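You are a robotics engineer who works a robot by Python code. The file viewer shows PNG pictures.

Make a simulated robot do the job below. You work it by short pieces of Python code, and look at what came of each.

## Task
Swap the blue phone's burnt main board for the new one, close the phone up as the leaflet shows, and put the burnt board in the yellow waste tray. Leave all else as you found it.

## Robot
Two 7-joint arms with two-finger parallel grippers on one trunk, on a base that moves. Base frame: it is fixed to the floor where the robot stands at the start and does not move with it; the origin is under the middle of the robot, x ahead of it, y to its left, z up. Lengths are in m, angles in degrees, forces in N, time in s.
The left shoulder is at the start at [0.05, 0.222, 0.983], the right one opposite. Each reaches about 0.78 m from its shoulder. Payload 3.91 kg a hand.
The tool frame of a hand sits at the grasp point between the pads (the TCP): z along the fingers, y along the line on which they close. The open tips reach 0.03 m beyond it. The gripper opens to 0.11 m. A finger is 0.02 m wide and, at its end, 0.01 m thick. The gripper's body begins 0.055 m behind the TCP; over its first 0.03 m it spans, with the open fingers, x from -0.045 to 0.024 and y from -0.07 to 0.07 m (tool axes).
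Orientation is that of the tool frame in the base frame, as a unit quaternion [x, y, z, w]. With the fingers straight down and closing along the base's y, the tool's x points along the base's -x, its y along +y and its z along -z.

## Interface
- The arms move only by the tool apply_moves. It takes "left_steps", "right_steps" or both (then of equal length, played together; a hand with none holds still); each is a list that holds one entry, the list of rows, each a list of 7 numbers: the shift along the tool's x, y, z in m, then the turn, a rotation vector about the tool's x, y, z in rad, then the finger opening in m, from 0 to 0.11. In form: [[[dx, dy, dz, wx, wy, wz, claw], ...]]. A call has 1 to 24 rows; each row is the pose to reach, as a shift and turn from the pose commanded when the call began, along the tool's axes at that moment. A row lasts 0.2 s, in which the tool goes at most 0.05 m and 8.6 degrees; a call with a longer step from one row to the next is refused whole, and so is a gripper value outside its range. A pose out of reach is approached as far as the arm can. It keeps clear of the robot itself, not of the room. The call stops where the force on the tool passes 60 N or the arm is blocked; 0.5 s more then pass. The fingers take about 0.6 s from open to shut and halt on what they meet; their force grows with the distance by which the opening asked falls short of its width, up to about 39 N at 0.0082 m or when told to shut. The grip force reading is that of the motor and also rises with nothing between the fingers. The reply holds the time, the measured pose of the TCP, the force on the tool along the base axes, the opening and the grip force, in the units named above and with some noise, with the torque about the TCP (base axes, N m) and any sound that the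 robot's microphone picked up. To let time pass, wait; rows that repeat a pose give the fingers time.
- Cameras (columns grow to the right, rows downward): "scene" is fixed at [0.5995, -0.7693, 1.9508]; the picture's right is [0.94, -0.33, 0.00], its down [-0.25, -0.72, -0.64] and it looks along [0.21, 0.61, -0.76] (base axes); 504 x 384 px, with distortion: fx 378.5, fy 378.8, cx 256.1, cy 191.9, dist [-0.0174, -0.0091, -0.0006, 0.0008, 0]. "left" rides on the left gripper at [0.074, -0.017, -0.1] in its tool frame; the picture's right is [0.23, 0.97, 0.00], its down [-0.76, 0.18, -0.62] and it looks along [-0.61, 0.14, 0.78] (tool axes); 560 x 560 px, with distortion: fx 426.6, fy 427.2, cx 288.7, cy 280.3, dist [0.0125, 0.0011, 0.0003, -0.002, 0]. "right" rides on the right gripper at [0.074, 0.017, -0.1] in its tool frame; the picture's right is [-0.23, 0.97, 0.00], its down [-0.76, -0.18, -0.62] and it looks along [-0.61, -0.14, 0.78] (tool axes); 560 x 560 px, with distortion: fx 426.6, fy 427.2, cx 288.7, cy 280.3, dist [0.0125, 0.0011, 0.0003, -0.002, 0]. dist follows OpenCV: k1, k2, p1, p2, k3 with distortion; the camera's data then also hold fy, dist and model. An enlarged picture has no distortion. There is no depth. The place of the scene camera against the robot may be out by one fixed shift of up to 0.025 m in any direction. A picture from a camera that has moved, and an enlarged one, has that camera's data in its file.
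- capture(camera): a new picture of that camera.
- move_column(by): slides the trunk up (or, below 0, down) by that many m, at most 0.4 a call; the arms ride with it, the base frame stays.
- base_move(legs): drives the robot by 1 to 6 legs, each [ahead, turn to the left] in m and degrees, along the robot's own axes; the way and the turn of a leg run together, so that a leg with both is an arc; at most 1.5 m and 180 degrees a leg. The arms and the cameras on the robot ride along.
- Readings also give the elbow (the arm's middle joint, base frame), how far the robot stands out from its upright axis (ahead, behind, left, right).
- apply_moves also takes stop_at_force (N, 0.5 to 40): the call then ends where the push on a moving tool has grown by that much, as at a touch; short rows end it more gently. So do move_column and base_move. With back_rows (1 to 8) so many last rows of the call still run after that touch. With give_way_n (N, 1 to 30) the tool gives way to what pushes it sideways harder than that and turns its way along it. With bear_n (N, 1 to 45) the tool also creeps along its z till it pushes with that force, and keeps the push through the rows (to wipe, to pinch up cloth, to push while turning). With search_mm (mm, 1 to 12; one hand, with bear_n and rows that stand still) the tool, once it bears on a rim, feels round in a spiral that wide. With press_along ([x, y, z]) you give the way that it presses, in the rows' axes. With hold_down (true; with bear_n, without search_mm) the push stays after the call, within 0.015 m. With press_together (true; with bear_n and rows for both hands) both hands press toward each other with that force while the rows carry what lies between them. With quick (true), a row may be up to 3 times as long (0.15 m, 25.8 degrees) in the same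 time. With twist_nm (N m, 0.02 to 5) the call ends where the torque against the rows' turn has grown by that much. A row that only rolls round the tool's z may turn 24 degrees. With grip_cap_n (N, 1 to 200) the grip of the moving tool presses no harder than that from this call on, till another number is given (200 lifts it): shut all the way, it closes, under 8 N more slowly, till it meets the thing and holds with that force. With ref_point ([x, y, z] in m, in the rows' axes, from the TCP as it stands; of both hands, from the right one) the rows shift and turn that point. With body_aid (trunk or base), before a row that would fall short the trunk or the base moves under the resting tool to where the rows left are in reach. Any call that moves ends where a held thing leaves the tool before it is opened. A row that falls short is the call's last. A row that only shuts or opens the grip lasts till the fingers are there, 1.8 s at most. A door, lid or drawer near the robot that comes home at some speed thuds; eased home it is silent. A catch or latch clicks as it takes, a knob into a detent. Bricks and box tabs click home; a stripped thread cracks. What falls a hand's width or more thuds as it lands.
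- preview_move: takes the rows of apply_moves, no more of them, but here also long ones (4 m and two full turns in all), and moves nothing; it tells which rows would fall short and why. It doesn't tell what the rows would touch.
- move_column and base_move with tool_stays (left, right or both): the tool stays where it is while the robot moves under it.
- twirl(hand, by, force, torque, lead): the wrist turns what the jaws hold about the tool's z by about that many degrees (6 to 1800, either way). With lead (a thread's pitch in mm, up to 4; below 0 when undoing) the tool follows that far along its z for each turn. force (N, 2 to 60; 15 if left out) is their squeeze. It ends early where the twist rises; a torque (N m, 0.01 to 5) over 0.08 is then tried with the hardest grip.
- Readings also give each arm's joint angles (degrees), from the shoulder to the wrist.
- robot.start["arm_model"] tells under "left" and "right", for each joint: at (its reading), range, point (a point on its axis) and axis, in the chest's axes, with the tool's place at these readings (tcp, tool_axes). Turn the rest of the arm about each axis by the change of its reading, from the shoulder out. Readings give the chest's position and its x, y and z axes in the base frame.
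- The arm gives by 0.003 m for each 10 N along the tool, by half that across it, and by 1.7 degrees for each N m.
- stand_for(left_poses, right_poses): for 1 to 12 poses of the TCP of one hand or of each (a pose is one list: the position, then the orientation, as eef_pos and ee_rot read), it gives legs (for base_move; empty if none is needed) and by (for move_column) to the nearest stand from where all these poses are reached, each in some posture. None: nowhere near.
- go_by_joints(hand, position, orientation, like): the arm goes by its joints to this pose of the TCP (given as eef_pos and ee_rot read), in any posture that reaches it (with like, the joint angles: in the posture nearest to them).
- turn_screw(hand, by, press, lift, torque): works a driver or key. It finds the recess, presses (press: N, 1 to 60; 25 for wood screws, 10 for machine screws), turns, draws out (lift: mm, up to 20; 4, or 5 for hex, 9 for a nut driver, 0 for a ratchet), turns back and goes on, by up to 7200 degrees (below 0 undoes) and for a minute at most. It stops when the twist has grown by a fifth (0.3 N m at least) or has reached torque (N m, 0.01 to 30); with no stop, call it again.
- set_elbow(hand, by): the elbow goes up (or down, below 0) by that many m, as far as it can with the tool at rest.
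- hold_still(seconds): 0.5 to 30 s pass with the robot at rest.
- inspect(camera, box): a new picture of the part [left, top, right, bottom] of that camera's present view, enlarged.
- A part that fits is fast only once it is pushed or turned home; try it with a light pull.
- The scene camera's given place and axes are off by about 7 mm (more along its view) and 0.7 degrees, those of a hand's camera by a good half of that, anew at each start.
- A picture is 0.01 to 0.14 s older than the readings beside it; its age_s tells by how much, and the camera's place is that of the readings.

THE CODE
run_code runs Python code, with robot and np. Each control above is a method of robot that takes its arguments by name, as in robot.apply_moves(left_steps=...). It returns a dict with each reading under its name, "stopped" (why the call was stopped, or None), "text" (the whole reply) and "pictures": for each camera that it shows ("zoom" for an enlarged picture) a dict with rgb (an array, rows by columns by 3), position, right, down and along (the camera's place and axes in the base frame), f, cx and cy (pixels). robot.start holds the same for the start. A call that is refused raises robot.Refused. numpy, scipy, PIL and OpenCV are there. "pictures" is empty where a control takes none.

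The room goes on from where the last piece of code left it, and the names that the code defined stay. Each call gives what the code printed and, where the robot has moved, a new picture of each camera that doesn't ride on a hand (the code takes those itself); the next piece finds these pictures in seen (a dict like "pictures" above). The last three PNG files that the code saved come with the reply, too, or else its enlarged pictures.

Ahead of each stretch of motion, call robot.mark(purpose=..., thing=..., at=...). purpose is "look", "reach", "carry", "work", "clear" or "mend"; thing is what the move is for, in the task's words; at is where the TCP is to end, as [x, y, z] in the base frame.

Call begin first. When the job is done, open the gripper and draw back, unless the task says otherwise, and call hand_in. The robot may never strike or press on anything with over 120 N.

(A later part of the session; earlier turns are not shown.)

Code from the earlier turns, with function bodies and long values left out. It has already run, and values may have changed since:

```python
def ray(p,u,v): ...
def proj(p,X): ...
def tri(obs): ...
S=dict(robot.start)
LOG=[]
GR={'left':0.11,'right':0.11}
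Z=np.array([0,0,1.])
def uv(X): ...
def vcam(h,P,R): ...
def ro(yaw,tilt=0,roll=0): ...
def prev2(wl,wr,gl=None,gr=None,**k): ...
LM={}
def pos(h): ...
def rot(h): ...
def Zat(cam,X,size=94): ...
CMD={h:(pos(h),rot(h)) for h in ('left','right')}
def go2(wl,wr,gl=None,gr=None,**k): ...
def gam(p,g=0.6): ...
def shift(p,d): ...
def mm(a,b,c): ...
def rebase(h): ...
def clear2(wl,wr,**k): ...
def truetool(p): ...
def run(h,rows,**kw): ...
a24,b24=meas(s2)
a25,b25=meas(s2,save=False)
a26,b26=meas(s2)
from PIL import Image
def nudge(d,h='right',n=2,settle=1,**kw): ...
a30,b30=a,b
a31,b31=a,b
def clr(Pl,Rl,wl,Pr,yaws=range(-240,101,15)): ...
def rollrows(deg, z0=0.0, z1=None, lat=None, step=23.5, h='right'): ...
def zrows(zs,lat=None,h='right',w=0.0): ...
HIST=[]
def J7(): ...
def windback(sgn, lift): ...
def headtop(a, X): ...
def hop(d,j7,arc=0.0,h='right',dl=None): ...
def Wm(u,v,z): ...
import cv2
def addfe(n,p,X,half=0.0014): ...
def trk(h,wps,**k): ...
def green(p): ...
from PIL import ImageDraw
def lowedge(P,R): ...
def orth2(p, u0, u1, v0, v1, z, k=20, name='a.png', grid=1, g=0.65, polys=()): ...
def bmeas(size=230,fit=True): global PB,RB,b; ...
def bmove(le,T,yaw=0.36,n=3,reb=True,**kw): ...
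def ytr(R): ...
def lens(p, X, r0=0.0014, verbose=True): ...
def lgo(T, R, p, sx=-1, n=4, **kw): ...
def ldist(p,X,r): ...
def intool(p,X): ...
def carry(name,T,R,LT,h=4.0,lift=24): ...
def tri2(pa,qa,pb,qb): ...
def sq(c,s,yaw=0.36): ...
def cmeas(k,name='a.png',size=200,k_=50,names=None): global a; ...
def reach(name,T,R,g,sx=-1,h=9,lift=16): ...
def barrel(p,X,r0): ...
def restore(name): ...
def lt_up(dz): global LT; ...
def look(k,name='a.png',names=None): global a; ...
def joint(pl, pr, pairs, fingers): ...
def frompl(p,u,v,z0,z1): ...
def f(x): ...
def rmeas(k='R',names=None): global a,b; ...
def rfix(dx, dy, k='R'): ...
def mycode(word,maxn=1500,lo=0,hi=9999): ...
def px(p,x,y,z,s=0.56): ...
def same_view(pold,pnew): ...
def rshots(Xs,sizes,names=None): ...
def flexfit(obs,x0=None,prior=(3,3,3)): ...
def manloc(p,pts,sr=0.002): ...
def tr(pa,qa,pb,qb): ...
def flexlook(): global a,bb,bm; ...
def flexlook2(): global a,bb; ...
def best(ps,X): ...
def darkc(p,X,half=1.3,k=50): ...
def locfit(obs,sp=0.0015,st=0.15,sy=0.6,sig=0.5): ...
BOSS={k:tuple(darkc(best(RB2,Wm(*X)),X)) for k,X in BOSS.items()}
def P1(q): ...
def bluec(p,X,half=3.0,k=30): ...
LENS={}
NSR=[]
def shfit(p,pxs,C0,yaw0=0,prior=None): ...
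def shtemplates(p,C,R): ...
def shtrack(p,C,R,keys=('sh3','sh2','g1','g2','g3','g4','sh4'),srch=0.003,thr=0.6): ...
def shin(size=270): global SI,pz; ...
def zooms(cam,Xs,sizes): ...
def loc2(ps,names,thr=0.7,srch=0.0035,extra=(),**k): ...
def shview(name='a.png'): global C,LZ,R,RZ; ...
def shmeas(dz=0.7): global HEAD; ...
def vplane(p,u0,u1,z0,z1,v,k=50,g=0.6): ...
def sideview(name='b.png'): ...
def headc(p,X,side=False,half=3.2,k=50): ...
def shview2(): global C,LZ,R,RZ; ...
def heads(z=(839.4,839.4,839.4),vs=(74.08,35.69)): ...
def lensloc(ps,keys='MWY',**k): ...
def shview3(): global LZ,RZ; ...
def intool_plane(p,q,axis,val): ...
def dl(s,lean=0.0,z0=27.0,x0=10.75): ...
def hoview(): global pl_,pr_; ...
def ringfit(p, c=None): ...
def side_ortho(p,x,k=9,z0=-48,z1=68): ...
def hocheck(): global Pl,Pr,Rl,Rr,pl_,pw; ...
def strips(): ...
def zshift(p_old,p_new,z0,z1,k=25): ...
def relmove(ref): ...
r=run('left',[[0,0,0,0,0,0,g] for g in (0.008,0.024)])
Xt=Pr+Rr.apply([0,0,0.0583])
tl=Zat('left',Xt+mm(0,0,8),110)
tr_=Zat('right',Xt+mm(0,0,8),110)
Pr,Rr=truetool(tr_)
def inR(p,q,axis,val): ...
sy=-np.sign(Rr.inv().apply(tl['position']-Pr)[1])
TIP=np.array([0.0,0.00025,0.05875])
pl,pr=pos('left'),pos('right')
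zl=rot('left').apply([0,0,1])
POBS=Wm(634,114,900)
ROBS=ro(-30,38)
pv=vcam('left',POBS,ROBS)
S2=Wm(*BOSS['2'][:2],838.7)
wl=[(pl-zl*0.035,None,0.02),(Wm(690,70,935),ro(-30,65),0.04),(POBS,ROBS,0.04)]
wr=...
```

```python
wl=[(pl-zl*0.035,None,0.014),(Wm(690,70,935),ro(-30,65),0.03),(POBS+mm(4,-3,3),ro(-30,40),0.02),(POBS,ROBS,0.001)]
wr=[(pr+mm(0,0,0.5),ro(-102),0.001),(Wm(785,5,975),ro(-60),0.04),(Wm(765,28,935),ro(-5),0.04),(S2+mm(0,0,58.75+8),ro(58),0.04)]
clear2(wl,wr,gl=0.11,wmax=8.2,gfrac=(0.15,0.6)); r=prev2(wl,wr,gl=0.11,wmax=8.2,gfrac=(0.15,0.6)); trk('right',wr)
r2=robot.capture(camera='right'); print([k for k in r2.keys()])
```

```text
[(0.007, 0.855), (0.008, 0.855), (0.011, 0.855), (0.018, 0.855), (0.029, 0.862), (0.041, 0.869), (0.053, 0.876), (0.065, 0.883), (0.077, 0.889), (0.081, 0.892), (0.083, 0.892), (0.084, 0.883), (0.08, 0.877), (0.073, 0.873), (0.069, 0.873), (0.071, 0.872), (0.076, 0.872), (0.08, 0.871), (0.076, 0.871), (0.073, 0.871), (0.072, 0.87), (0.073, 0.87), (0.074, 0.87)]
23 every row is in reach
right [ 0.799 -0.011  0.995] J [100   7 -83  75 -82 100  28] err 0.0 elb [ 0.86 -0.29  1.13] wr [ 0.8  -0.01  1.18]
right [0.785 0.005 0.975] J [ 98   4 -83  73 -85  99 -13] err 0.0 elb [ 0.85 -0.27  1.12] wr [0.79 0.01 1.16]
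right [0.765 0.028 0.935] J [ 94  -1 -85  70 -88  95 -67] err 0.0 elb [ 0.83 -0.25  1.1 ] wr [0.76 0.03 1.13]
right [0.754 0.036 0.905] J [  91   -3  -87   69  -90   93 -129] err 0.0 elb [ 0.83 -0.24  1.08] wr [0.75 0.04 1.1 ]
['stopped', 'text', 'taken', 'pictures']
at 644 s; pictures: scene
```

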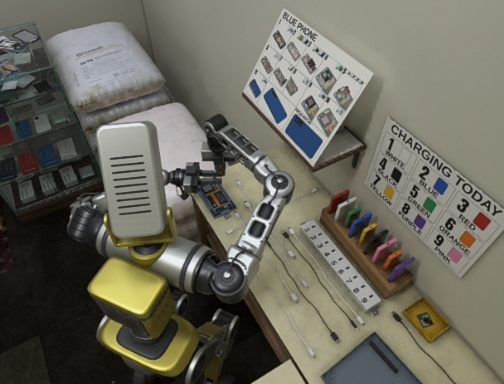

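```python
robot.mark(purpose='reach',thing='first shield screw',at=[float(x) for x in S2+mm(0,0,58.75)])
go2(wl,wr,gl=0.11,wmax=8.2,gfrac=(0.15,0.6),settle=1)
RZ=loc2(zooms('right',[S2,Wm(790,15,837),Wm(790,55,837),Wm(770,40,837)],[94,150,150,330]),NSR)
LZ=zooms('left',[S2,Wm(775,45,837)],[94,170])
Image.fromarray(gam(RZ[-1],0.65)['rgb']).resize((1000,1000),Image.BICUBIC).save('b.png'); Image.fromarray(gam(LZ[1],0.65)['rgb']).resize((1000,1000),Image.BICUBIC).save('a.png')
P,R=truetool(RZ[0]); print(uv(P+R.apply(TIP)-S2)*1000)
```

```text
left t 648.8 uvz [0.635  0.1141 0.9011] err [1.  0.1 1.1] ytr [-30.2   38.07  -0.07] F [-1.1  0.3  0.8] w 0.1101 ff 0.1 J [ 45  71 -43 120  96 -65 -27] stop None
right t 648.8 uvz [0.7546 0.0356 0.9073] err [ 0.9 -0.   1.9] ytr [58.32  0.02 -0.15] F [-0.5  0.1 -0.3] w 0.0092 ff 38.6 J [  91   -3  -87   69  -90   93 -130] stop None
['RR', 'Rya', 'Ryc', 'Ryd', 'RL', 'RL2', 'Rf', 'Rf2', 'RD', 'RD2'] d [ 1.01 -0.66 -0.13] [-0.04  0.02  0.22] px res [0.3 0.1 0.4 0.1 0.1 0.1 0.1 0.2 0.1 0.2]
[ 1.4832 -0.5321  9.652 ]
at 649 s; pictures: scene, b.png, a.png
```

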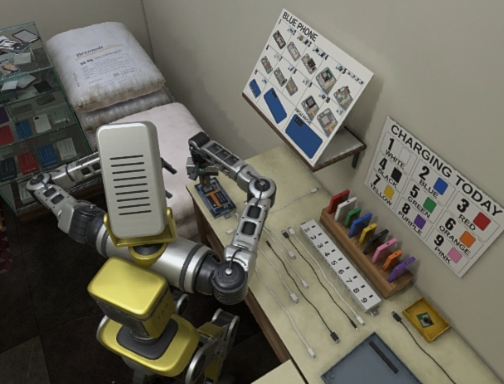

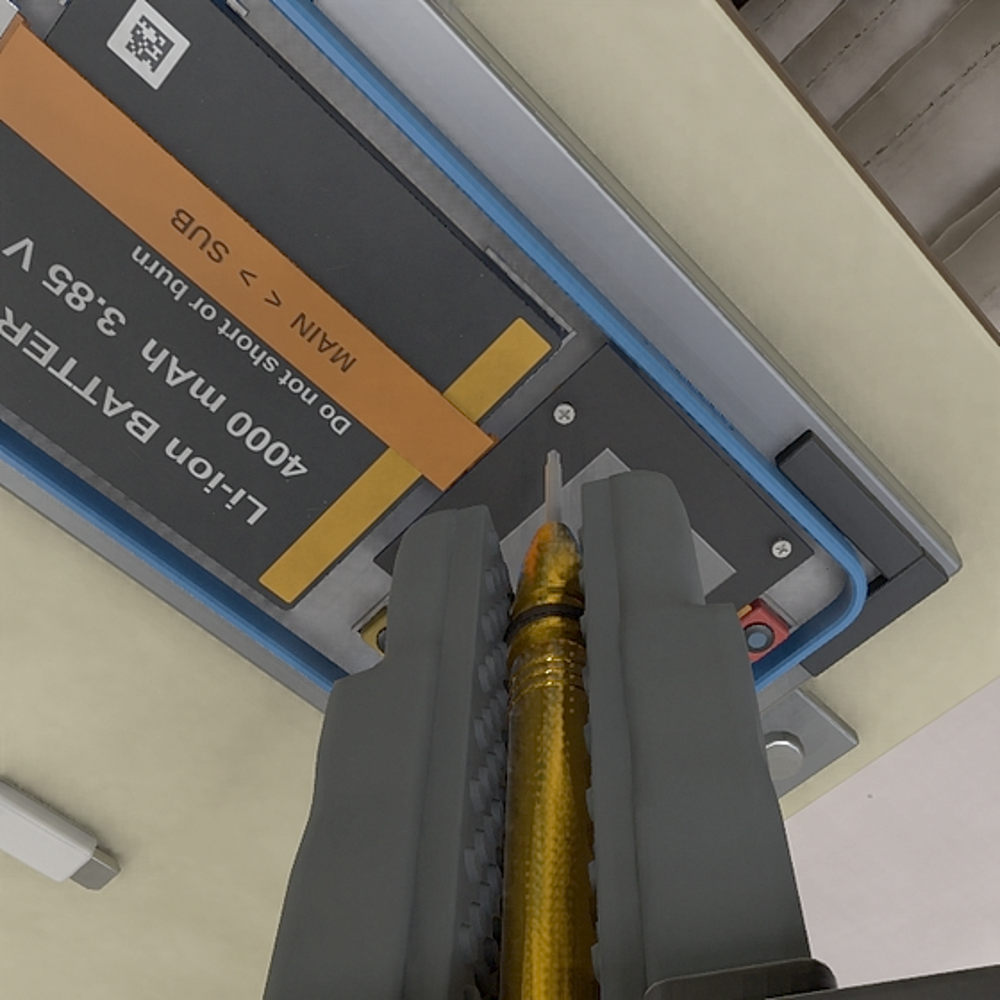

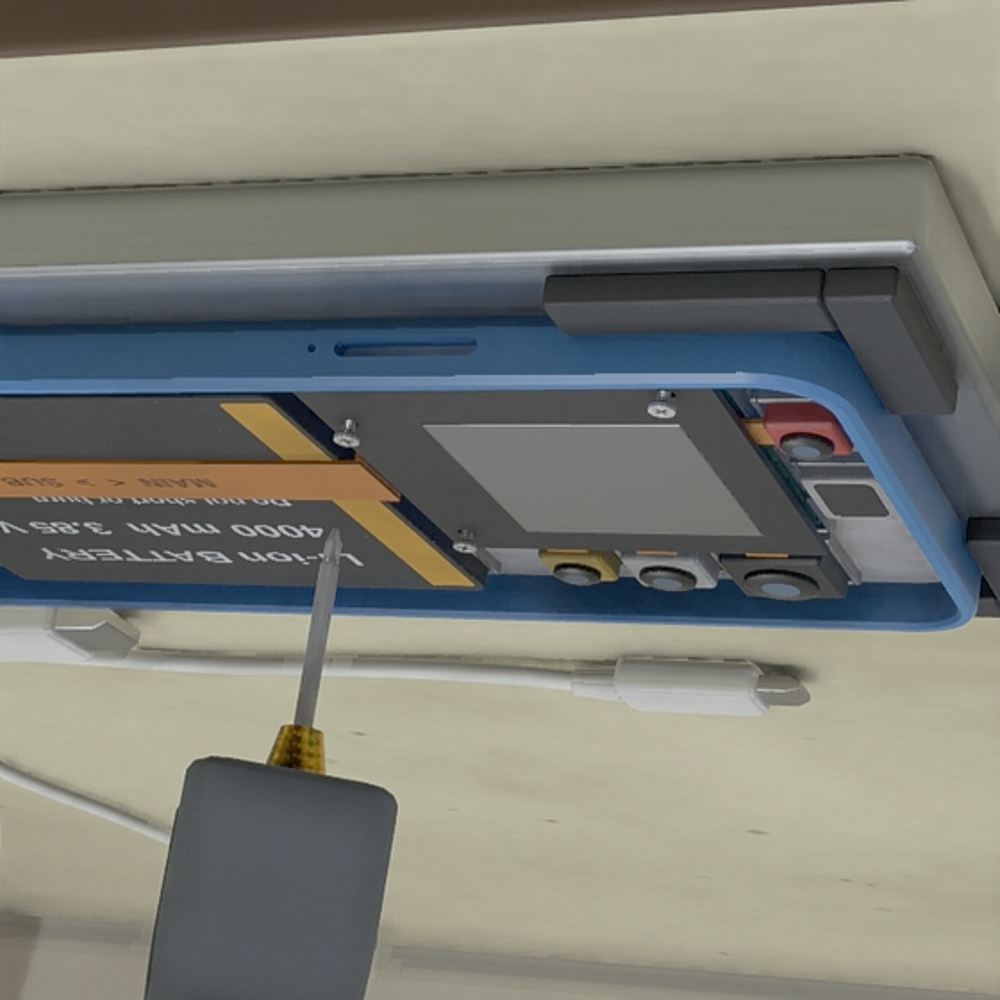

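```python
obs=[(LZ[1],Wm(*BOSS[k][:2],838.7),*P1(q)) for k,q in(('1',(661,411)),('2',(346,440)),('3',(464,547)))]+[(LZ[1],Wm(*LENS[k]),*P1(q)) for k,q in(('R',(806,455)),('M',(782,591)),('W',(668,585)),('Y',(576,578)))]
d=locfit(obs); LZ=[shift(p,d) for p in LZ]; LZb=shift(zooms('left',[Wm(775,75,837)],[94])[0],d)
NL3=[]
for n,X,hf in [('R',LENS['R'],0.003),('M',LENS['M'],0.004),('W',LENS['W'],0.003),('Y',LENS['Y'],0.003),('g1',(785.55,73.3,836.85),0.003),('g2',(753.7,73.05,836.85),0.003),('g3',(753.8,44.1,836.85),0.003),('g4',(785.6,44.3,836.85),0.003),('ya',(748.9,28.4,836.42),0.003),('yb',(748.9,22.4,836.42),0.003),('yd',(807.1,22.8,836.42),0.003)]:
    addfe('S'+n,best([LZ[0],LZb],Wm(*X)),Wm(*X),hf); NL3.append('S'+n)
for n,X in dict(g3=(753.8,44.1,836.85),q1=(756.5,-31.5,836.42),m1=(769.8,8,837.1),m2=(769.8,-20,837.1),t1=(798,-8,836.42),t2=(788,-8,836.42),p3=(743.3,32.9,836.7)).items():
    addfe('R'+n,best([RZ[0],RZ[-1]],Wm(*X)) if n in('g3','p3') else RZ[-1],Wm(*X),0.002); NSR.append('R'+n)
SH=[]
def smeas(k,tag=''):
    X=Wm(*BOSS[k][:2],837.5)
    import io,contextlib
    with contextlib.redirect_stdout(io.StringIO()) as f:
        rz=loc2(zooms('right',[X,Wm(788,12,837),Wm(790,58,837),Wm(770,35,837)],[94,150,150,400]),NSR)
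        lz=loc2(zooms('left',[X,Wm(775,45,837),Wm(775,75,837)],[94,170,94]),NL3,srch=0.004)
    P,R=truetool(rz[0]); off=uv(P+R.apply(TIP)-X)*1000; ax=uv(P+R.apply([0,0,TIP[2]])-X)*1000; ht=headtop(lz[0],X)
    SH.append(dict(a=lz[0],b=rz[0],X=X,off=off,ax=ax,tip=P+R.apply(TIP),ht=ht,log=f.getvalue(),J7=J7()))
    print(tag,'tip',off.round(2),'axis',ax.round(2),'head',np.round(ht,2),'J7',round(J7())); return SH[-1]
def sstrip(last=4,name='a.png'):
    rows=[[],[]]
    for h in SH[-last:]:
        for i,key in enumerate('ab'):
            p=h[key]; c=proj(p,h['X']+mm(0,0,1.2)); hw=50 if key=='a' else 60; kk=300/(2*hw)
            M=np.array([[-kk,0,150+kk*c[0]],[0,-kk,150+kk*c[1]]]); im=Image.fromarray(cv2.warpAffine(gam(p,0.6)['rgb'],M,(300,300),flags=cv2.INTER_CUBIC)); dr=ImageDraw.Draw(im)
            t=M@np.r_[proj(p,h['tip']),1]; dr.ellipse([t[0]-2,t[1]-2,t[0]+2,t[1]+2],outline='red'); rows[i].append(np.array(im))
    Image.fromarray(np.vstack([np.hstack(r) for r in rows])).save(name)
m=smeas('2'); print(m['log'])
e=m['ax']; rebase('right')
hop(mm(-e[0],-e[1],-(e[2]-1.2-1.8)),-163)
m=smeas('2'); sstrip(2)
```

```text
d [ 1.25 -0.38  0.17] [-0.25  0.06  0.07] px res [0.7 0.2 0.4 0.9 0.4 0.7 0.3]
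 tip [ 1.51 -0.51 10.73] axis [ 1.72 -0.64 10.74] head [ 1.38 49.78] J7 -130
['Rya', 'Ryc', 'Ryd', 'RL', 'RL2', 'Rf', 'Rf2', 'RD', 'RD2', 'Rg3', 'Rq1', 'Rm1', 'Rm2', 'Rt1', 'Rt2', 'Rp3'] d [ 0.84 -0.25 -0.18] [-0.16 -0.05  0.18] px res [0.4 0.2 0.2 0.2 0.2 0.2 0.3 0.3 0.3 1.  0.1 0.4 0.1 0.5 0.4 0.5]
['SR', 'SM', 'SW', 'SY', 'Sg1', 'Sg2', 'Sg3', 'Sg4', 'Sya', 'Syb', 'Syd'] d [ 1.24 -0.46  0.12] [-0.23  0.05  0.07] px res [0.1 0.1 0.2 0.1 0.  0.  0.2 0.1 0.2 0.2 0. ]

right t 649.9 uvz [0.7533 0.0363 0.8997] err [0.4 0.  0.1] ytr [91.72 -0.   -0.13] F [-0.3 -0.  -0.6] w 0.0092 ff 39.0 J [  90   -3  -88   69  -90   92 -163] stop None
  M [0.01, 0.0, -0.02]
 tip [ 0.36 -0.02  3.35] axis [ 0.61 -0.01  3.35] head [ 1.36 47.75] J7 -163
at 650 s; pictures: scene, a.png
```

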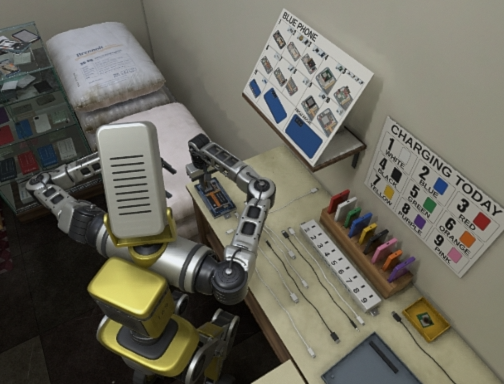

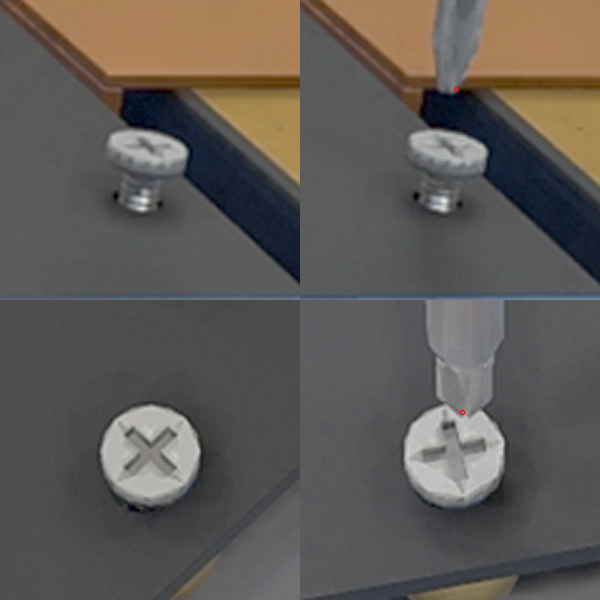

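```python
def tipfix(m,qa,qb,i):
    # pixel of the true tip in the strip (column i) -> update TIP
    out=[]
    for key,q,row in(('a',qa,0),('b',qb,1)):
        p=m[key]; c=proj(p,m['X']+mm(0,0,1.2)); kk=300/(100 if key=='a' else 120)
        out.append((p,c[0]-(q[0]-300*i-150)/kk,c[1]-(q[1]-300*row-150)/kk))
    T=tri(out); T=T[0] if isinstance(T,tuple) else T; P,R=truetool(m['b']); print('tri',(uv(T-m['X'])*1000).round(2),'TIP',(R.inv().apply(T-P)*1000).round(2)); return R.inv().apply(T-P)
t_=tipfix(m,(449,92),(468,418),1)
robot.mark(purpose='work',thing='first shield screw, tightened',at=[float(x) for x in S2+mm(0,0,57.5)])
nudge(mm(-0.5,-0.1,-1.2),n=1,settle=1)
m=smeas('2'); sstrip(2)
```

```text
tri [0.56 0.02 3.09] TIP [-0.03  0.05 59.  ]
right t 650.4 uvz [0.7517 0.0355 0.8982] err [-0.8 -0.7 -0.2] ytr [91.5   0.   -0.15] F [-0.5  0.5 -0.2] w 0.0092 ff 38.8 J [  90   -3  -88   69  -91   92 -162] stop None
  M [0.03, 0.0, -0.02]
 tip [-1.22 -0.38  2.26] axis [-0.97 -0.37  2.26] head [ 1.38 37.89] J7 -162
at 650 s; pictures: scene, a.png
```

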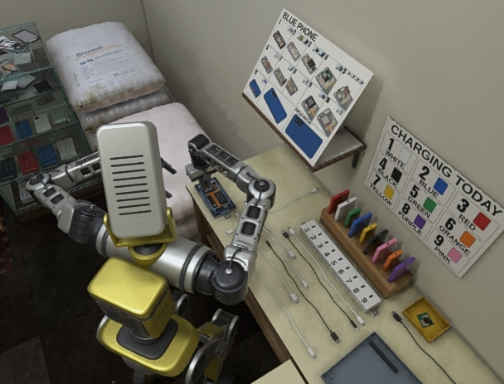

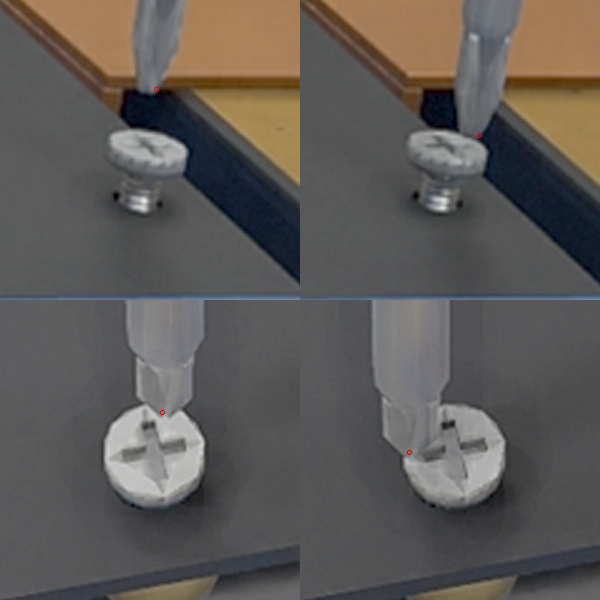

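```python
TIP=np.array([0,0.00005,0.0590])
nudge(mm(0.75,0.35,0),n=1,settle=0)
m=smeas('2'); sstrip(2)
```

```text
right t 651.0 uvz [0.754  0.0368 0.8997] err [0.9 0.2 1.3] ytr [91.39 -0.06 -0.08] F [-0.3  0.9 -0.3] w 0.0092 ff 39.2 J [  90   -3  -88   69  -91   92 -163] stop None
  M [-0.01, 0.02, -0.02]
 tip [ 0.4  -0.    1.89] axis [ 0.45 -0.    1.89] head [ 1.38 37.41] J7 -163
at 651 s; pictures: scene, a.png
```

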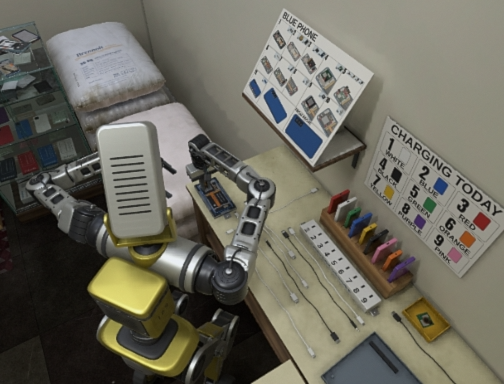

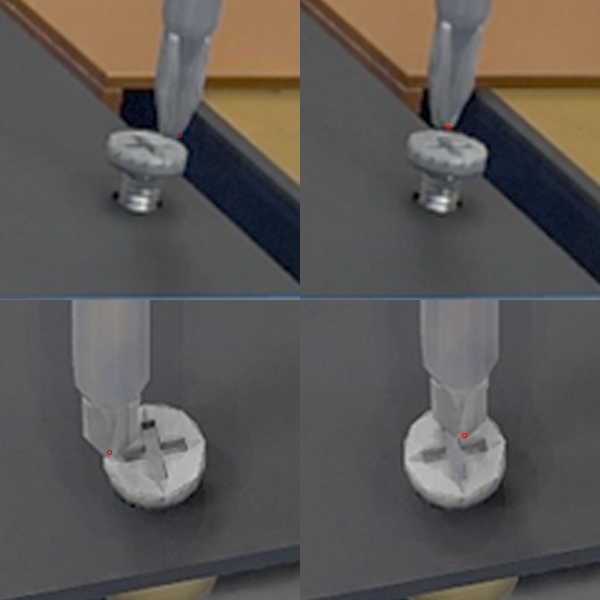

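```python
def tstroke(k,press=2.8,deg=None,step=23.5,**kw):
    m=SH[-1]; gap=m['off'][2]-(m['ht'][0]-0.1)
    deg=(163-J7()) if deg is None else deg; dz=gap+press
    r=run('right',zrows([gap+0.4,dz])+rollrows(deg,dz,dz+0.3*deg/360,step=step),**kw)
    return smeas(k,'end'),dz
m,dz=tstroke('2'); sstrip(2)
```

```text
right t 654.7 uvz [0.7528 0.0369 0.8974] err [-0.3  0.4  2.7] ytr [125.57  -0.03  -0.11] F [0.5 0.7 4.7] w 0.0092 ff 39.2 J [ 88  -4 -85  69 -94  94 163] stop None
  M [-0.02, -0.06, -0.02]
end tip [-0.36 -0.03  1.13] axis [-0.32 -0.    1.13] head [ 1.08 43.33] J7 163
at 655 s; pictures: scene, a.png
```

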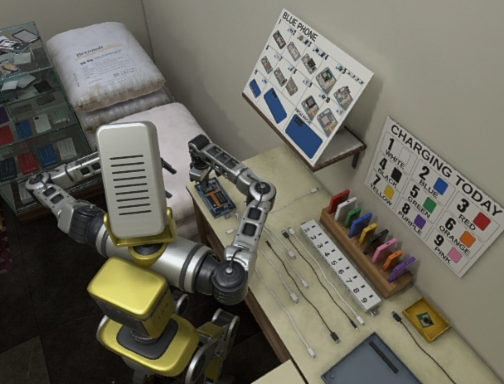

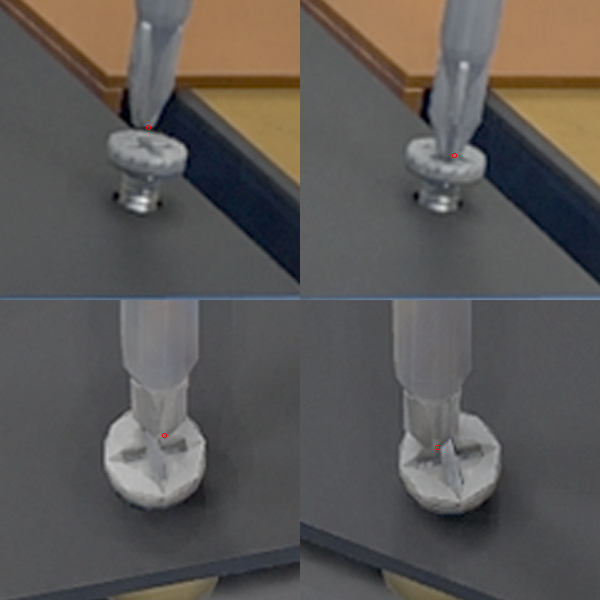

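```python
def centre(k,tol=0.58):
    m=smeas(k,'hover')
    for it in range(4):
        e=m['ax'][:2]; gap=m['off'][2]-(m['ht'][0]-0.1)
        if np.linalg.norm(e)<tol and gap<2.3: return m
        nudge(mm(-0.7*e[0],-0.7*e[1],-max(gap-0.9,0)*0.8),n=1,settle=0); m=smeas(k,'hover')
    if np.linalg.norm(m['ax'][:2])>0.8: raise RuntimeError('not centred')
    return m
def tcycles(k,n,lift=4.4,**kw):
    for i in range(n):
        h0=SH[-1]['ht'][0]
        windback(1,lift); centre(k); m,dz=tstroke(k,**kw); d=h0-m['ht'][0]; print('== head',m['ht'][0].round(2),'sank',round(d,2))
        if not 0.15<d<0.42 or S.get('stopped'): break
    sstrip(4)
tcycles('2',2)
```

```text
right t 658.2 uvz [0.7538 0.0363 0.8987] err [ 0.7 -0.2 -0.4] ytr [91.54  0.14  0.06] F [-0.8 -0.1  0. ] w 0.0092 ff 39.7 J [  90   -3  -88   69  -90   92 -163] stop None
  M [0.01, -0.01, 0.0]
hover tip [ 0.28 -0.28  2.43] axis [ 0.33 -0.27  2.43] head [ 1.1  42.46] J7 -163
right t 661.9 uvz [0.753  0.035  0.8973] err [-0.2 -1.5  2.7] ytr [125.97  -0.06  -0.25] F [-0.2  0.2  4. ] w 0.009 ff 39.0 J [ 88  -3 -84  69 -95  94 163] stop None
  M [-0.01, -0.01, 0.0]
end tip [ 0.11 -0.21  0.81] axis [ 0.15 -0.18  0.81] head [ 0.8  46.45] J7 163
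== head 0.8 sank 0.28
right t 665.4 uvz [0.7531 0.0363 0.9012] err [-0.  -0.2  2.2] ytr [91.72  0.23 -0.29] F [-0.4  0.1 -0.3] w 0.009 ff 38.5 J [  90   -3  -88   69  -90   92 -163] stop None
  M [0.0, -0.01, -0.02]
hover tip [ 0.57 -0.33  3.11] axis [ 0.62 -0.33  3.11] head [ 0.82 50.47] J7 -163
right t 666.0 uvz [0.7526 0.0372 0.8981] err [-0.1  0.5  0.3] ytr [91.47  0.16 -0.34] F [ 0.3 -0.3 -0.7] w 0.009 ff 39.1 J [  90   -3  -88   69  -90   92 -162] stop None
  M [0.02, 0.04, 0.0]
hover tip [-0.39  0.31  1.82] axis [-0.34  0.31  1.82] head [ 0.84 46.58] J7 -162
right t 669.9 uvz [0.7526 0.0364 0.8958] err [-0.1 -0.3  2.2] ytr [125.84   0.    -0.43] F [ 1.  -0.5  6.8] w 0.009 ff 39.3 J [ 88  -3 -84  69 -95  94 163] stop None
  M [0.01, -0.04, -0.02]
end tip [-0.31 -0.14  0.5 ] axis [-0.27 -0.11  0.5 ] head [ 0.54 39.46] J7 163
== head 0.54 sank 0.26
at 670 s; pictures: scene, a.png
```

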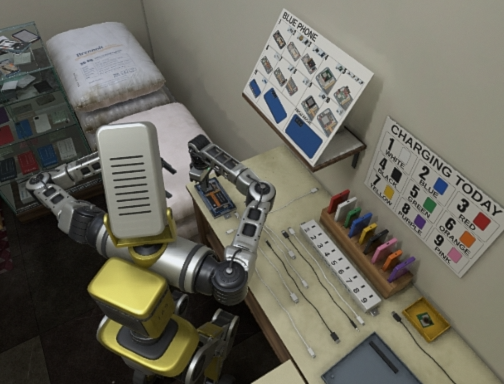

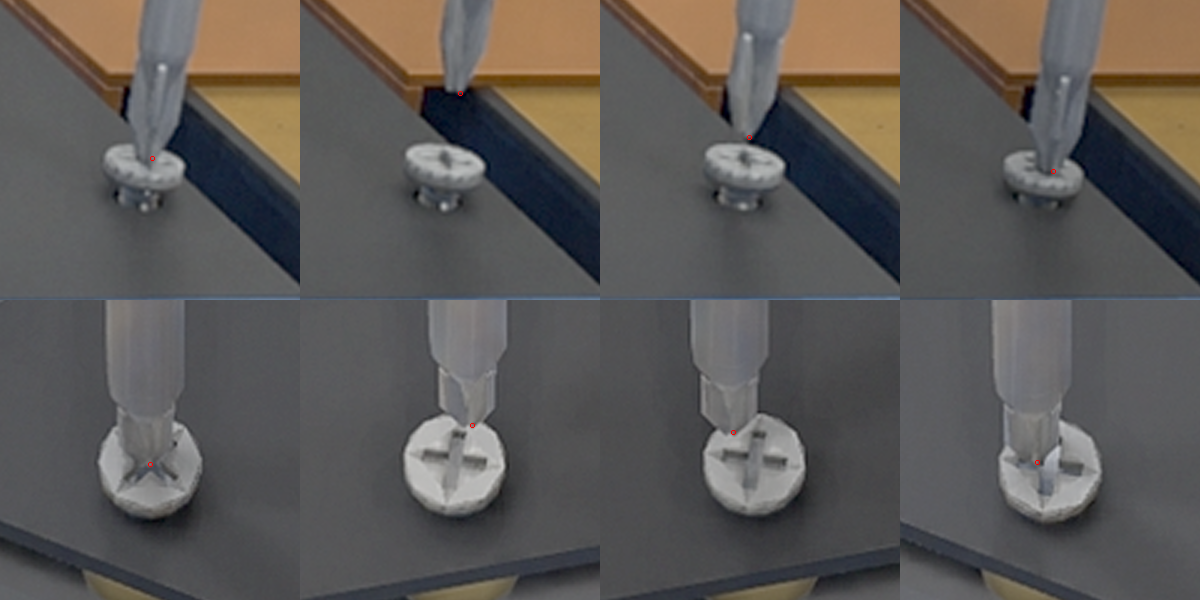

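```python
print('tight',[np.round(headtop(p,LM['scr2']),2).tolist() for p in (a24,a25,a26,a30,a31)])
print([(h['tag'],[k for k in('scr1','scr2','scr3') if np.allclose(LM[k],h['X'])][0][-1],float(np.round(headtop(h['a'],h['X'])[0],2))) for h in HIST])
print(LOG[-1]['text'] if isinstance(LOG[-1],dict) else LOG[-1])
```

```text
tight [[0.06, 45.14], [0.08, 53.79], [0.08, 48.99], [0.06, 48.36], [0.02, 47.24]]
[('hover', '2', 0.4), ('end', '2', 0.6), ('hover', '2', 0.64), ('end', '2', 0.9), ('hover', '2', 0.94), ('end', '2', 1.18), ('hover', '2', 1.2), ('end', '2', 1.14), ('', '2', 1.16), ('', '2', 1.18), ('', '2', 1.18), ('', '2', 1.28), ('', '2', 1.28), ('hover', '3', 0.06), ('hover', '3', 0.08), ('end', '3', 0.72), ('hover', '3', 0.34), ('end', '3', 0.62), ('hover', '3', 0.62), ('end', '3', 0.86), ('hover', '3', 0.88), ('hover', '3', 0.88), ('end', '3', 1.12), ('hover', '3', 1.14), ('end', '3', 1.16), ('hover', '1', 0.06), ('end', '1', 0.28), ('hover', '1', 0.3), ('end', '1', 0.52), ('hover', '1', 0.54), ('hover', '1', 0.54), ('hover', '1', 0.56), ('hover', '1', 0.56), ('hover', '1', 0.58), ('end', '1', 3.32), ('hover', '1', 0.84), ('hover', '1', 0.82), ('end', '1', 3.34), ('hover', '1', 1.1), ('hover', '1', 1.24), ('hover', '1', 1.24), ('end', '1', 3.34), ('', '1', 1.34)]
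time_s: 669.9
left_eef_pos: [0.6033, 0.2256, 0.9032]
left_ee_rot: [0.164, 0.933, -0.055, 0.317]
left_force: [-1.4, 0.7, -0.1]
left_moment: [0.01, -0.01, -0.01]
left_grip_width: 0.1101
left_finger_force: 0.1
left_joint angles: [46.4, 71.7, -44.8, 120.0, 96.8, -64.8, -26.9]
left_elbow: [0.2111, 0.2175, 1.0134]
right_eef_pos: [0.734, 0.1704, 0.8958]
right_ee_rot: [0.927, -0.374, 0.003, -0.003]
right_force: [1.1, -0.3, 6.8]
right_moment: [0.01, -0.04, -0.02]
right_grip_width: 0.009
right_finger_force: 39.3
right_joint angles: [87.6, -3.4, -84.3, 69.0, -94.7, 94.5, 163.1]
right_elbow: [0.8578, -0.0919, 1.0623]
right joints allow a turn about the tool's z of: [10.0, -330.0]
trunk travel left (down, up): [-0.319, 0.164]
robot x, y, heading: [0.4845, -0.217, 46.9]
stands out: [0.51, 0.293, 0.57, 0.293]
chest position: [0.4849, -0.2194, 1.0748]
chest axes: [[0.681, 0.7322, 0.0005], [-0.7322, 0.681, 0.0002], [-0.0002, -0.0005, 1.0]]
at 670 s; pictures: none, as the robot has not moved
```

```python
tcycles('2',1,lift=4.2,twist_nm=0.05)
print(LOG[-1]['stopped'] if isinstance(LOG[-1],dict) else '')
```

```text
right t 673.5 uvz [0.7529 0.036  0.8977] err [ 0.1 -0.8 -0.1] ytr [92.41  0.17 -0.5 ] F [-0.   0.3 -0.4] w 0.009 ff 38.9 J [  90   -3  -88   69  -90   92 -163] stop None
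  M [0.0, 0.0, -0.02]
hover tip [-0.29  0.15  1.39] axis [-0.24  0.15  1.39] head [ 0.56 46.52] J7 -163
right t 677.1 uvz [0.754  0.0368 0.8964] err [1.3 0.  2.6] ytr [126.2    0.02  -0.33] F [-0.8 -0.7  4.5] w 0.009 ff 38.9 J [ 87  -4 -83  69 -96  95 162] stop None
  M [-0.04, 0.03, 0.02]
end tip [-0.11 -0.19  0.25] axis [-0.07 -0.16  0.25] head [ 0.3  42.98] J7 162
== head 0.3 sank 0.24
None
at 677 s; pictures: scene, a.png
```

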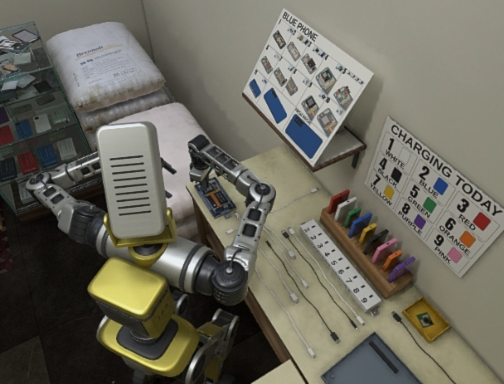

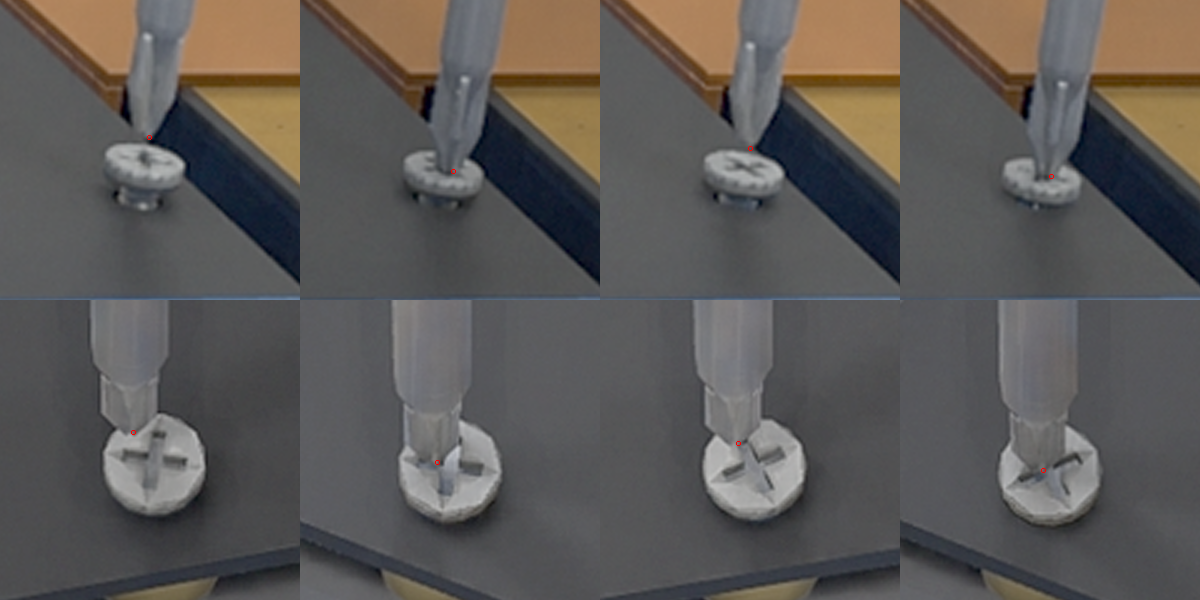

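```python
def partback(j7,lift=4.2): return run('right',zrows([-lift*0.55,-lift])+rollrows(j7-J7(),-lift))
def final(k,fast=70,slow=8,twist=0.03,press=3.4,nmax=24):
    m=SH[-1]; gap=m['off'][2]-(m['ht'][0]-0.1); dz=gap+press; j0=J7()
    rows=zrows([gap+0.4,dz]); ang=list(np.linspace(0,fast,int(np.ceil(fast/23.5))+1)[1:]) if fast else []
    a_=fast
    while len(rows)+len(ang)<nmax and j0+a_+slow<168: a_+=slow; ang.append(a_)
    rows+=[zrows([dz+0.3*x/360],w=x)[0] for x in ang]
    r=run('right',rows,twist_nm=twist); print('turned',round(J7()-j0,1),'of',a_,r['stopped']); return smeas(k,'end')
partback(-70); centre('2'); m=final('2'); sstrip(3)
```

```text
right t 679.9 uvz [0.7522 0.037  0.8978] err [-0.5  0.2 -0.2] ytr [-1.38  0.15  0.01] F [ 0.6  0.1 -0.5] w 0.009 ff 39.0 J [ 90  -3 -87  69 -91  92 -70] stop None
  M [0.0, -0.02, 0.0]
hover tip [-0.84 -0.65  1.48] axis [-0.84 -0.7   1.48] head [ 0.32 46.55] J7 -70
right t 680.3 uvz [0.7538 0.0362 0.8994] err [ 0.5 -1.1  1.7] ytr [-1.5   0.13  0.02] F [-0.1 -0.4 -0.4] w 0.009 ff 39.2 J [ 90  -3 -87  69 -91  92 -70] stop None
  M [0.0, -0.02, 0.04]
hover tip [ 0.67 -0.28  1.5 ] axis [ 0.67 -0.33  1.5 ] head [ 0.32 49.19] J7 -70
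right t 680.8 uvz [0.7534 0.0375 0.8983] err [0.6 0.  0.9] ytr [-1.49  0.11  0.04] F [ 0.   0.1 -0.1] w 0.009 ff 38.8 J [ 90  -3 -87  69 -91  92 -70] stop None
  M [0.02, 0.0, 0.03]
hover tip [-0.14  0.17  1.47] axis [-0.14  0.12  1.47] head [ 0.32 47.39] J7 -70
  CMD reset right
right t 685.1 uvz [0.7528 0.0378 0.8956] err [0. 0. 0.] ytr [-158.91   -0.19   -0.22] F [-0.3  0.1  0. ] w 0.009 ff 39.3 J [ 88  -4 -85  69 -94  94  88] stop stopped in row 17 (right hand): the torque grew by the amount asked; the commanded pose is now the measured one
  > stopped in row 17 (right hand): the torque grew by the amount asked; the commanded pose is now the measured one
  M [-0.05, 0.02, -0.01]
turned 157.6 of 222 stopped in row 17 (right hand): the torque grew by the amount asked; the commanded pose is now the measured one
end tip [-0.52  1.06  0.28] axis [-0.54  1.1   0.28] head [ 0.3  34.87] J7 88
at 685 s; pictures: scene, a.png
```

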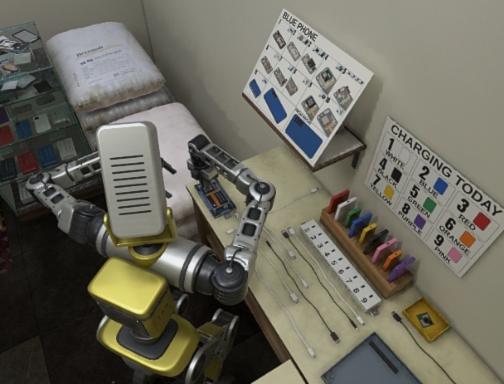

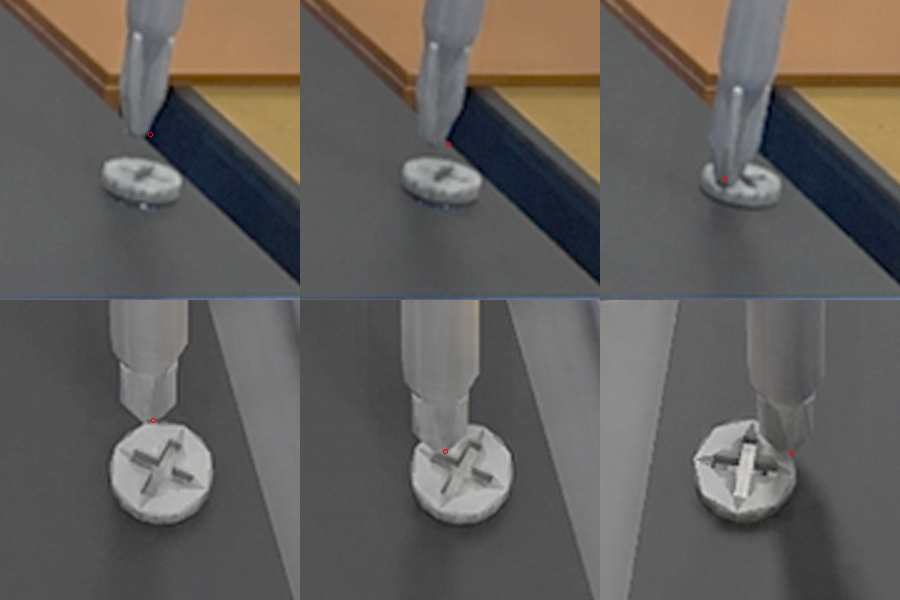

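```python
def crossimg(m,zt=None):
    X=uv(m['X'])*1000; z=X[2]+(m['ht'][0]-0.14 if zt is None else zt)
    return orth2(m['b'],X[0]-2.2,X[0]+2.2,X[1]-2.2,X[1]+2.2,z,k=45,name=None,g=0.8,grid=1000)
o=Image.new('RGB',(198*6,198*3))
for i,m in enumerate(SH[-18:]):
    im=crossimg(m); ImageDraw.Draw(im).text((2,2),'%d J7 %d h %.2f'%(i,m['J7'],m['ht'][0]),fill='yellow'); o.paste(im,(198*(i%6),198*(i//6)))
o.save('a.png'); print(len(SH))
```

```text
16
at 685 s; pictures: a.png
```

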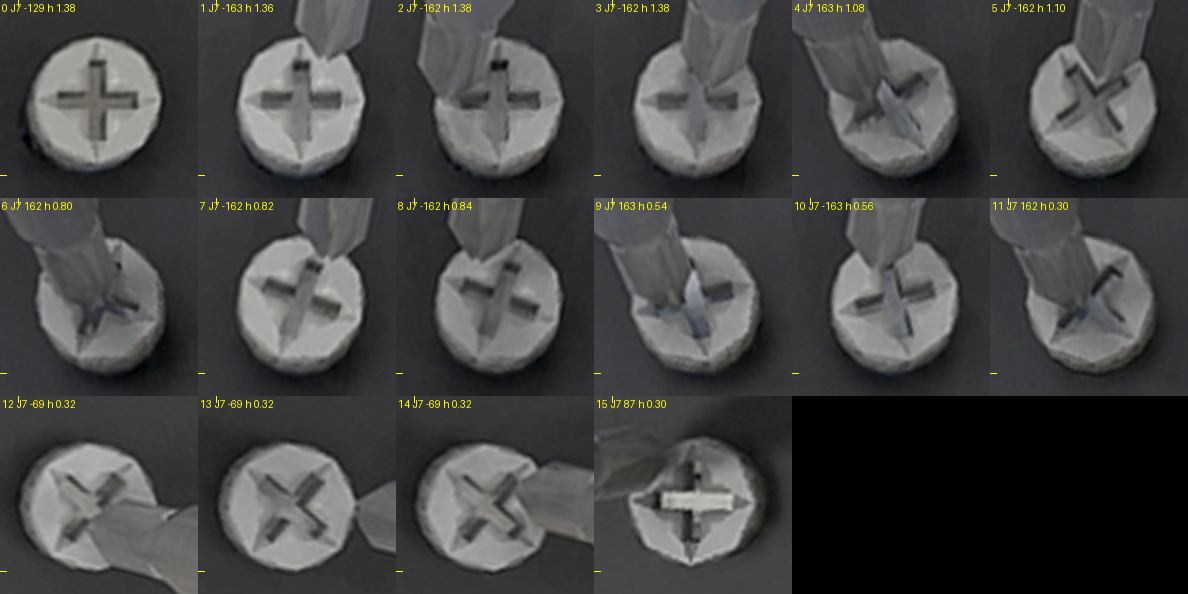

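```python
def hopto(k,j7,arc=2.0,gap=1.2):
    m=SH[-1]; X=Wm(*BOSS[k][:2],838.8+gap); d=X-(m['X']+mm(*m['ax']))
    rebase('right'); p0,r0=CMD['right']; deg=j7-J7(); n=max(int(np.ceil(abs(deg)/8.3)),int(np.ceil(np.linalg.norm(d)/0.010)),4); rows=[]
    for i in range(1,n+1):
        t=i/n; tt=max(0,(t-1/n)/(1-1/n)); s=tt*tt*(3-2*tt); dd=d*s*[1,1,0]+Z*d[2]*min(1,t*n)+mm(0,0,arc*np.sin(np.pi*t)**0.7)
        rows.append([float(x) for x in np.r_[r0.inv().apply(dd),0,0,np.radians(deg)*t,GR['right']]])
    robot.mark(purpose='reach',thing='next shield screw',at=[float(x) for x in p0+d])
    r=run('right',rows)
hopto('3',0)
m=centre('3'); N0=len(SH)-1; sstrip(2)
```

```text
right t 687.8 uvz [0.7859 0.0364 0.8991] err [-0.5 -0.5  1.3] ytr [-71.21   0.01   0.01] F [ 0.6 -0.2  0.4] w 0.009 ff 39.1 J [ 89  -2 -86  65 -92  93  -6] stop None
  M [0.01, 0.02, 0.02]
hover tip [0.07 0.05 2.77] axis [0.02 0.04 2.77] head [ 1.34 39.86] J7 -6
at 688 s; pictures: scene, a.png
```

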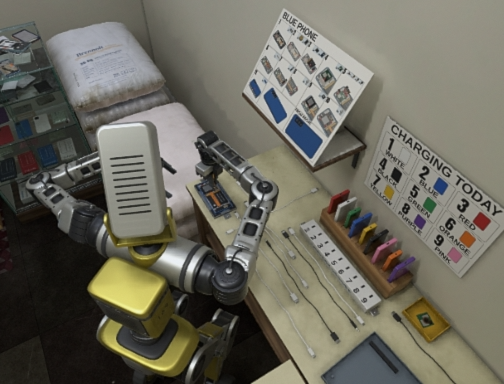

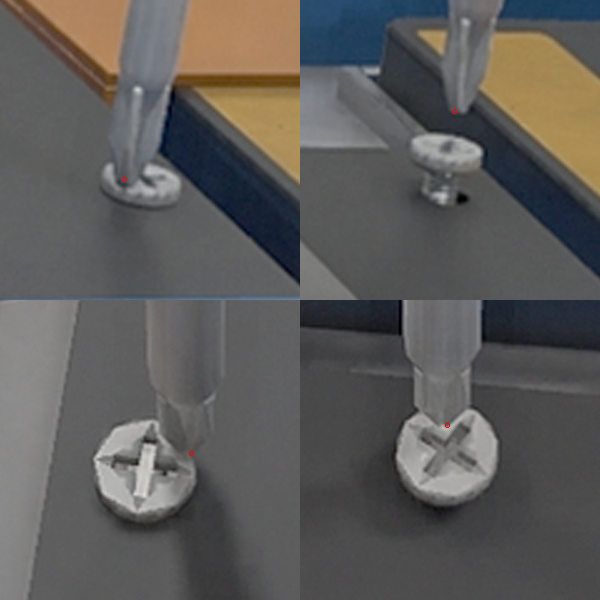

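```python
robot.mark(purpose='work',thing='second shield screw, tightened',at=[float(x) for x in Wm(*BOSS['3'][:2],837.6+59)])
h0=m['ht'][0]; j0=J7(); m,dz=tstroke('3'); TURN=J7()-j0; print('sank',h0-m['ht'][0],TURN)
def tcycles(k,n,lift=4.2,**kw):
    global TURN
    for i in range(n):
        h0=SH[-1]['ht'][0]
        windback(1,lift); centre(k); j0=J7(); m,dz=tstroke(k,**kw); TURN+=J7()-j0; d=h0-m['ht'][0]; print('== head',m['ht'][0].round(2),'sank',round(d,2),'turn',round(TURN))
        if not 0.15<d<0.42 or S.get('stopped'): break
    sstrip(4)
if 0.05<h0-m['ht'][0]<0.25: tcycles('3',3,twist_nm=0.05)
else: sstrip(2)
```

```text
right t 690.1 uvz [0.7857 0.0369 0.8982] err [-0.7 -0.   4.9] ytr [120.19  -0.01  -0.38] F [-1.2 -3.1  8.5] w 0.009 ff 39.3 J [ 86  -2 -82  65 -97  96 163] stop None
  M [-0.15, 0.06, -0.04]
end tip [ 0.68 -0.31  1.03] axis [ 0.72 -0.29  1.03] head [ 1.16 30.91] J7 163
sank 0.18000000000000016 168.4
right t 693.9 uvz [0.7866 0.0372 0.8985] err [0.3 0.3 1. ] ytr [85.95  0.1  -0.35] F [ 0.9 -0.2  0.4] w 0.009 ff 38.9 J [  90   -2  -88   65  -91   92 -163] stop None
  M [-0.01, -0.01, 0.04]
hover tip [0.31 0.28 1.79] axis [0.36 0.27 1.79] head [ 1.16 28.35] J7 -163
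right t 697.7 uvz [0.7865 0.0371 0.8974] err [0.2 0.2 3.7] ytr [120.15   0.1   -0.29] F [ 0.4 -0.5  5. ] w 0.009 ff 38.9 J [ 87  -2 -82  64 -96  95 163] stop None
  M [-0.07, 0.0, -0.01]
end tip [0.62 0.56 0.78] axis [0.66 0.58 0.78] head [ 0.88 24.35] J7 163
== head 0.88 sank 0.28 turn 494
right t 701.3 uvz [0.7871 0.0359 0.8977] err [ 0.8 -1.  -0.2] ytr [85.88  0.36 -0.05] F [-0.6  0.4  0.1] w 0.009 ff 39.0 J [  90   -2  -88   65  -91   92 -163] stop None
  M [0.0, 0.01, 0.02]
hover tip [0.51 0.25 2.01] axis [0.56 0.25 2.01] head [ 0.94 34.09] J7 -163
right t 701.8 uvz [0.785  0.0376 0.8981] err [-1.   0.8  0.4] ytr [85.88  0.38  0.02] F [0.9 0.  0. ] w 0.009 ff 39.5 J [  90   -2  -88   65  -91   92 -163] stop None
  M [-0.02, 0.03, -0.04]
hover tip [-0.4   0.72  2.01] axis [-0.35  0.72  2.01] head [ 0.94 33.54] J7 -163
right t 702.1 uvz [0.7851 0.0375 0.8981] err [-1.1  1.3  0.6] ytr [85.85  0.38  0.02] F [-0.8 -0.2  0. ] w 0.009 ff 38.8 J [  90   -2  -88   65  -91   92 -162] stop None
  M [-0.02, -0.03, 0.01]
hover tip [-0.36  0.72  2.04] axis [-0.31  0.72  2.04] head [ 0.96 32.88] J7 -162
right t 702.5 uvz [0.7861 0.0358 0.8985] err [-0.3  0.1  1.2] ytr [85.85  0.46 -0.14] F [ 0.7 -0.  -0.8] w 0.009 ff 39.1 J [  90   -1  -88   65  -91   92 -162] stop None
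  M [-0.01, 0.0, 0.01]
hover tip [-0.02 -0.61  2.01] axis [ 0.03 -0.61  2.01] head [ 0.94 36.69] J7 -162
right t 703.0 uvz [0.787  0.0364 0.8977] err [0.6 0.2 0.6] ytr [85.83  0.36 -0.04] F [-0.6 -0.7  0.5] w 0.009 ff 39.0 J [  90   -1  -88   65  -91   92 -162] stop None
  M [0.0, 0.0, 0.04]
hover tip [-0.02 -0.62  1.17] axis [ 0.03 -0.63  1.17] head [ 0.94 27.45] J7 -162
right t 706.7 uvz [0.7869 0.0367 0.8974] err [0.6 0.5 3.7] ytr [120.76   0.08  -0.49] F [ 0.5 -0.5  4.7] w 0.009 ff 39.2 J [ 87  -2 -82  65 -97  95 162] stop None
  M [0.0, 0.0, 0.03]
end tip [ 0.2  -0.15  0.53] axis [ 0.25 -0.13  0.53] head [ 0.64 40.48] J7 162
== head 0.64 sank 0.24 turn 818
right t 710.4 uvz [0.7861 0.0361 0.8995] err [-0.3 -0.   1.6] ytr [85.9   0.37  0.03] F [ 0.7 -0.1  0.7] w 0.009 ff 39.1 J [  90   -1  -88   65  -91   92 -163] stop None
  M [-0.02, 0.01, -0.01]
hover tip [-0.01 -0.39  2.29] axis [ 0.04 -0.4   2.29] head [ 0.64 39.22] J7 -163
right t 714.0 uvz [0.7866 0.0369 0.896 ] err [0.2 0.7 3. ] ytr [120.48   0.39  -0.6 ] F [-0.3  1.8  5.7] w 0.009 ff 39.2 J [ 86  -2 -82  65 -97  96 163] stop None
  M [0.11, 0.03, -0.01]
end tip [0.26 0.44 0.25] axis [0.3  0.46 0.25] head [ 0.42 29.  ] J7 163
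== head 0.42 sank 0.22 turn 1144
at 714 s; pictures: scene, a.png
```

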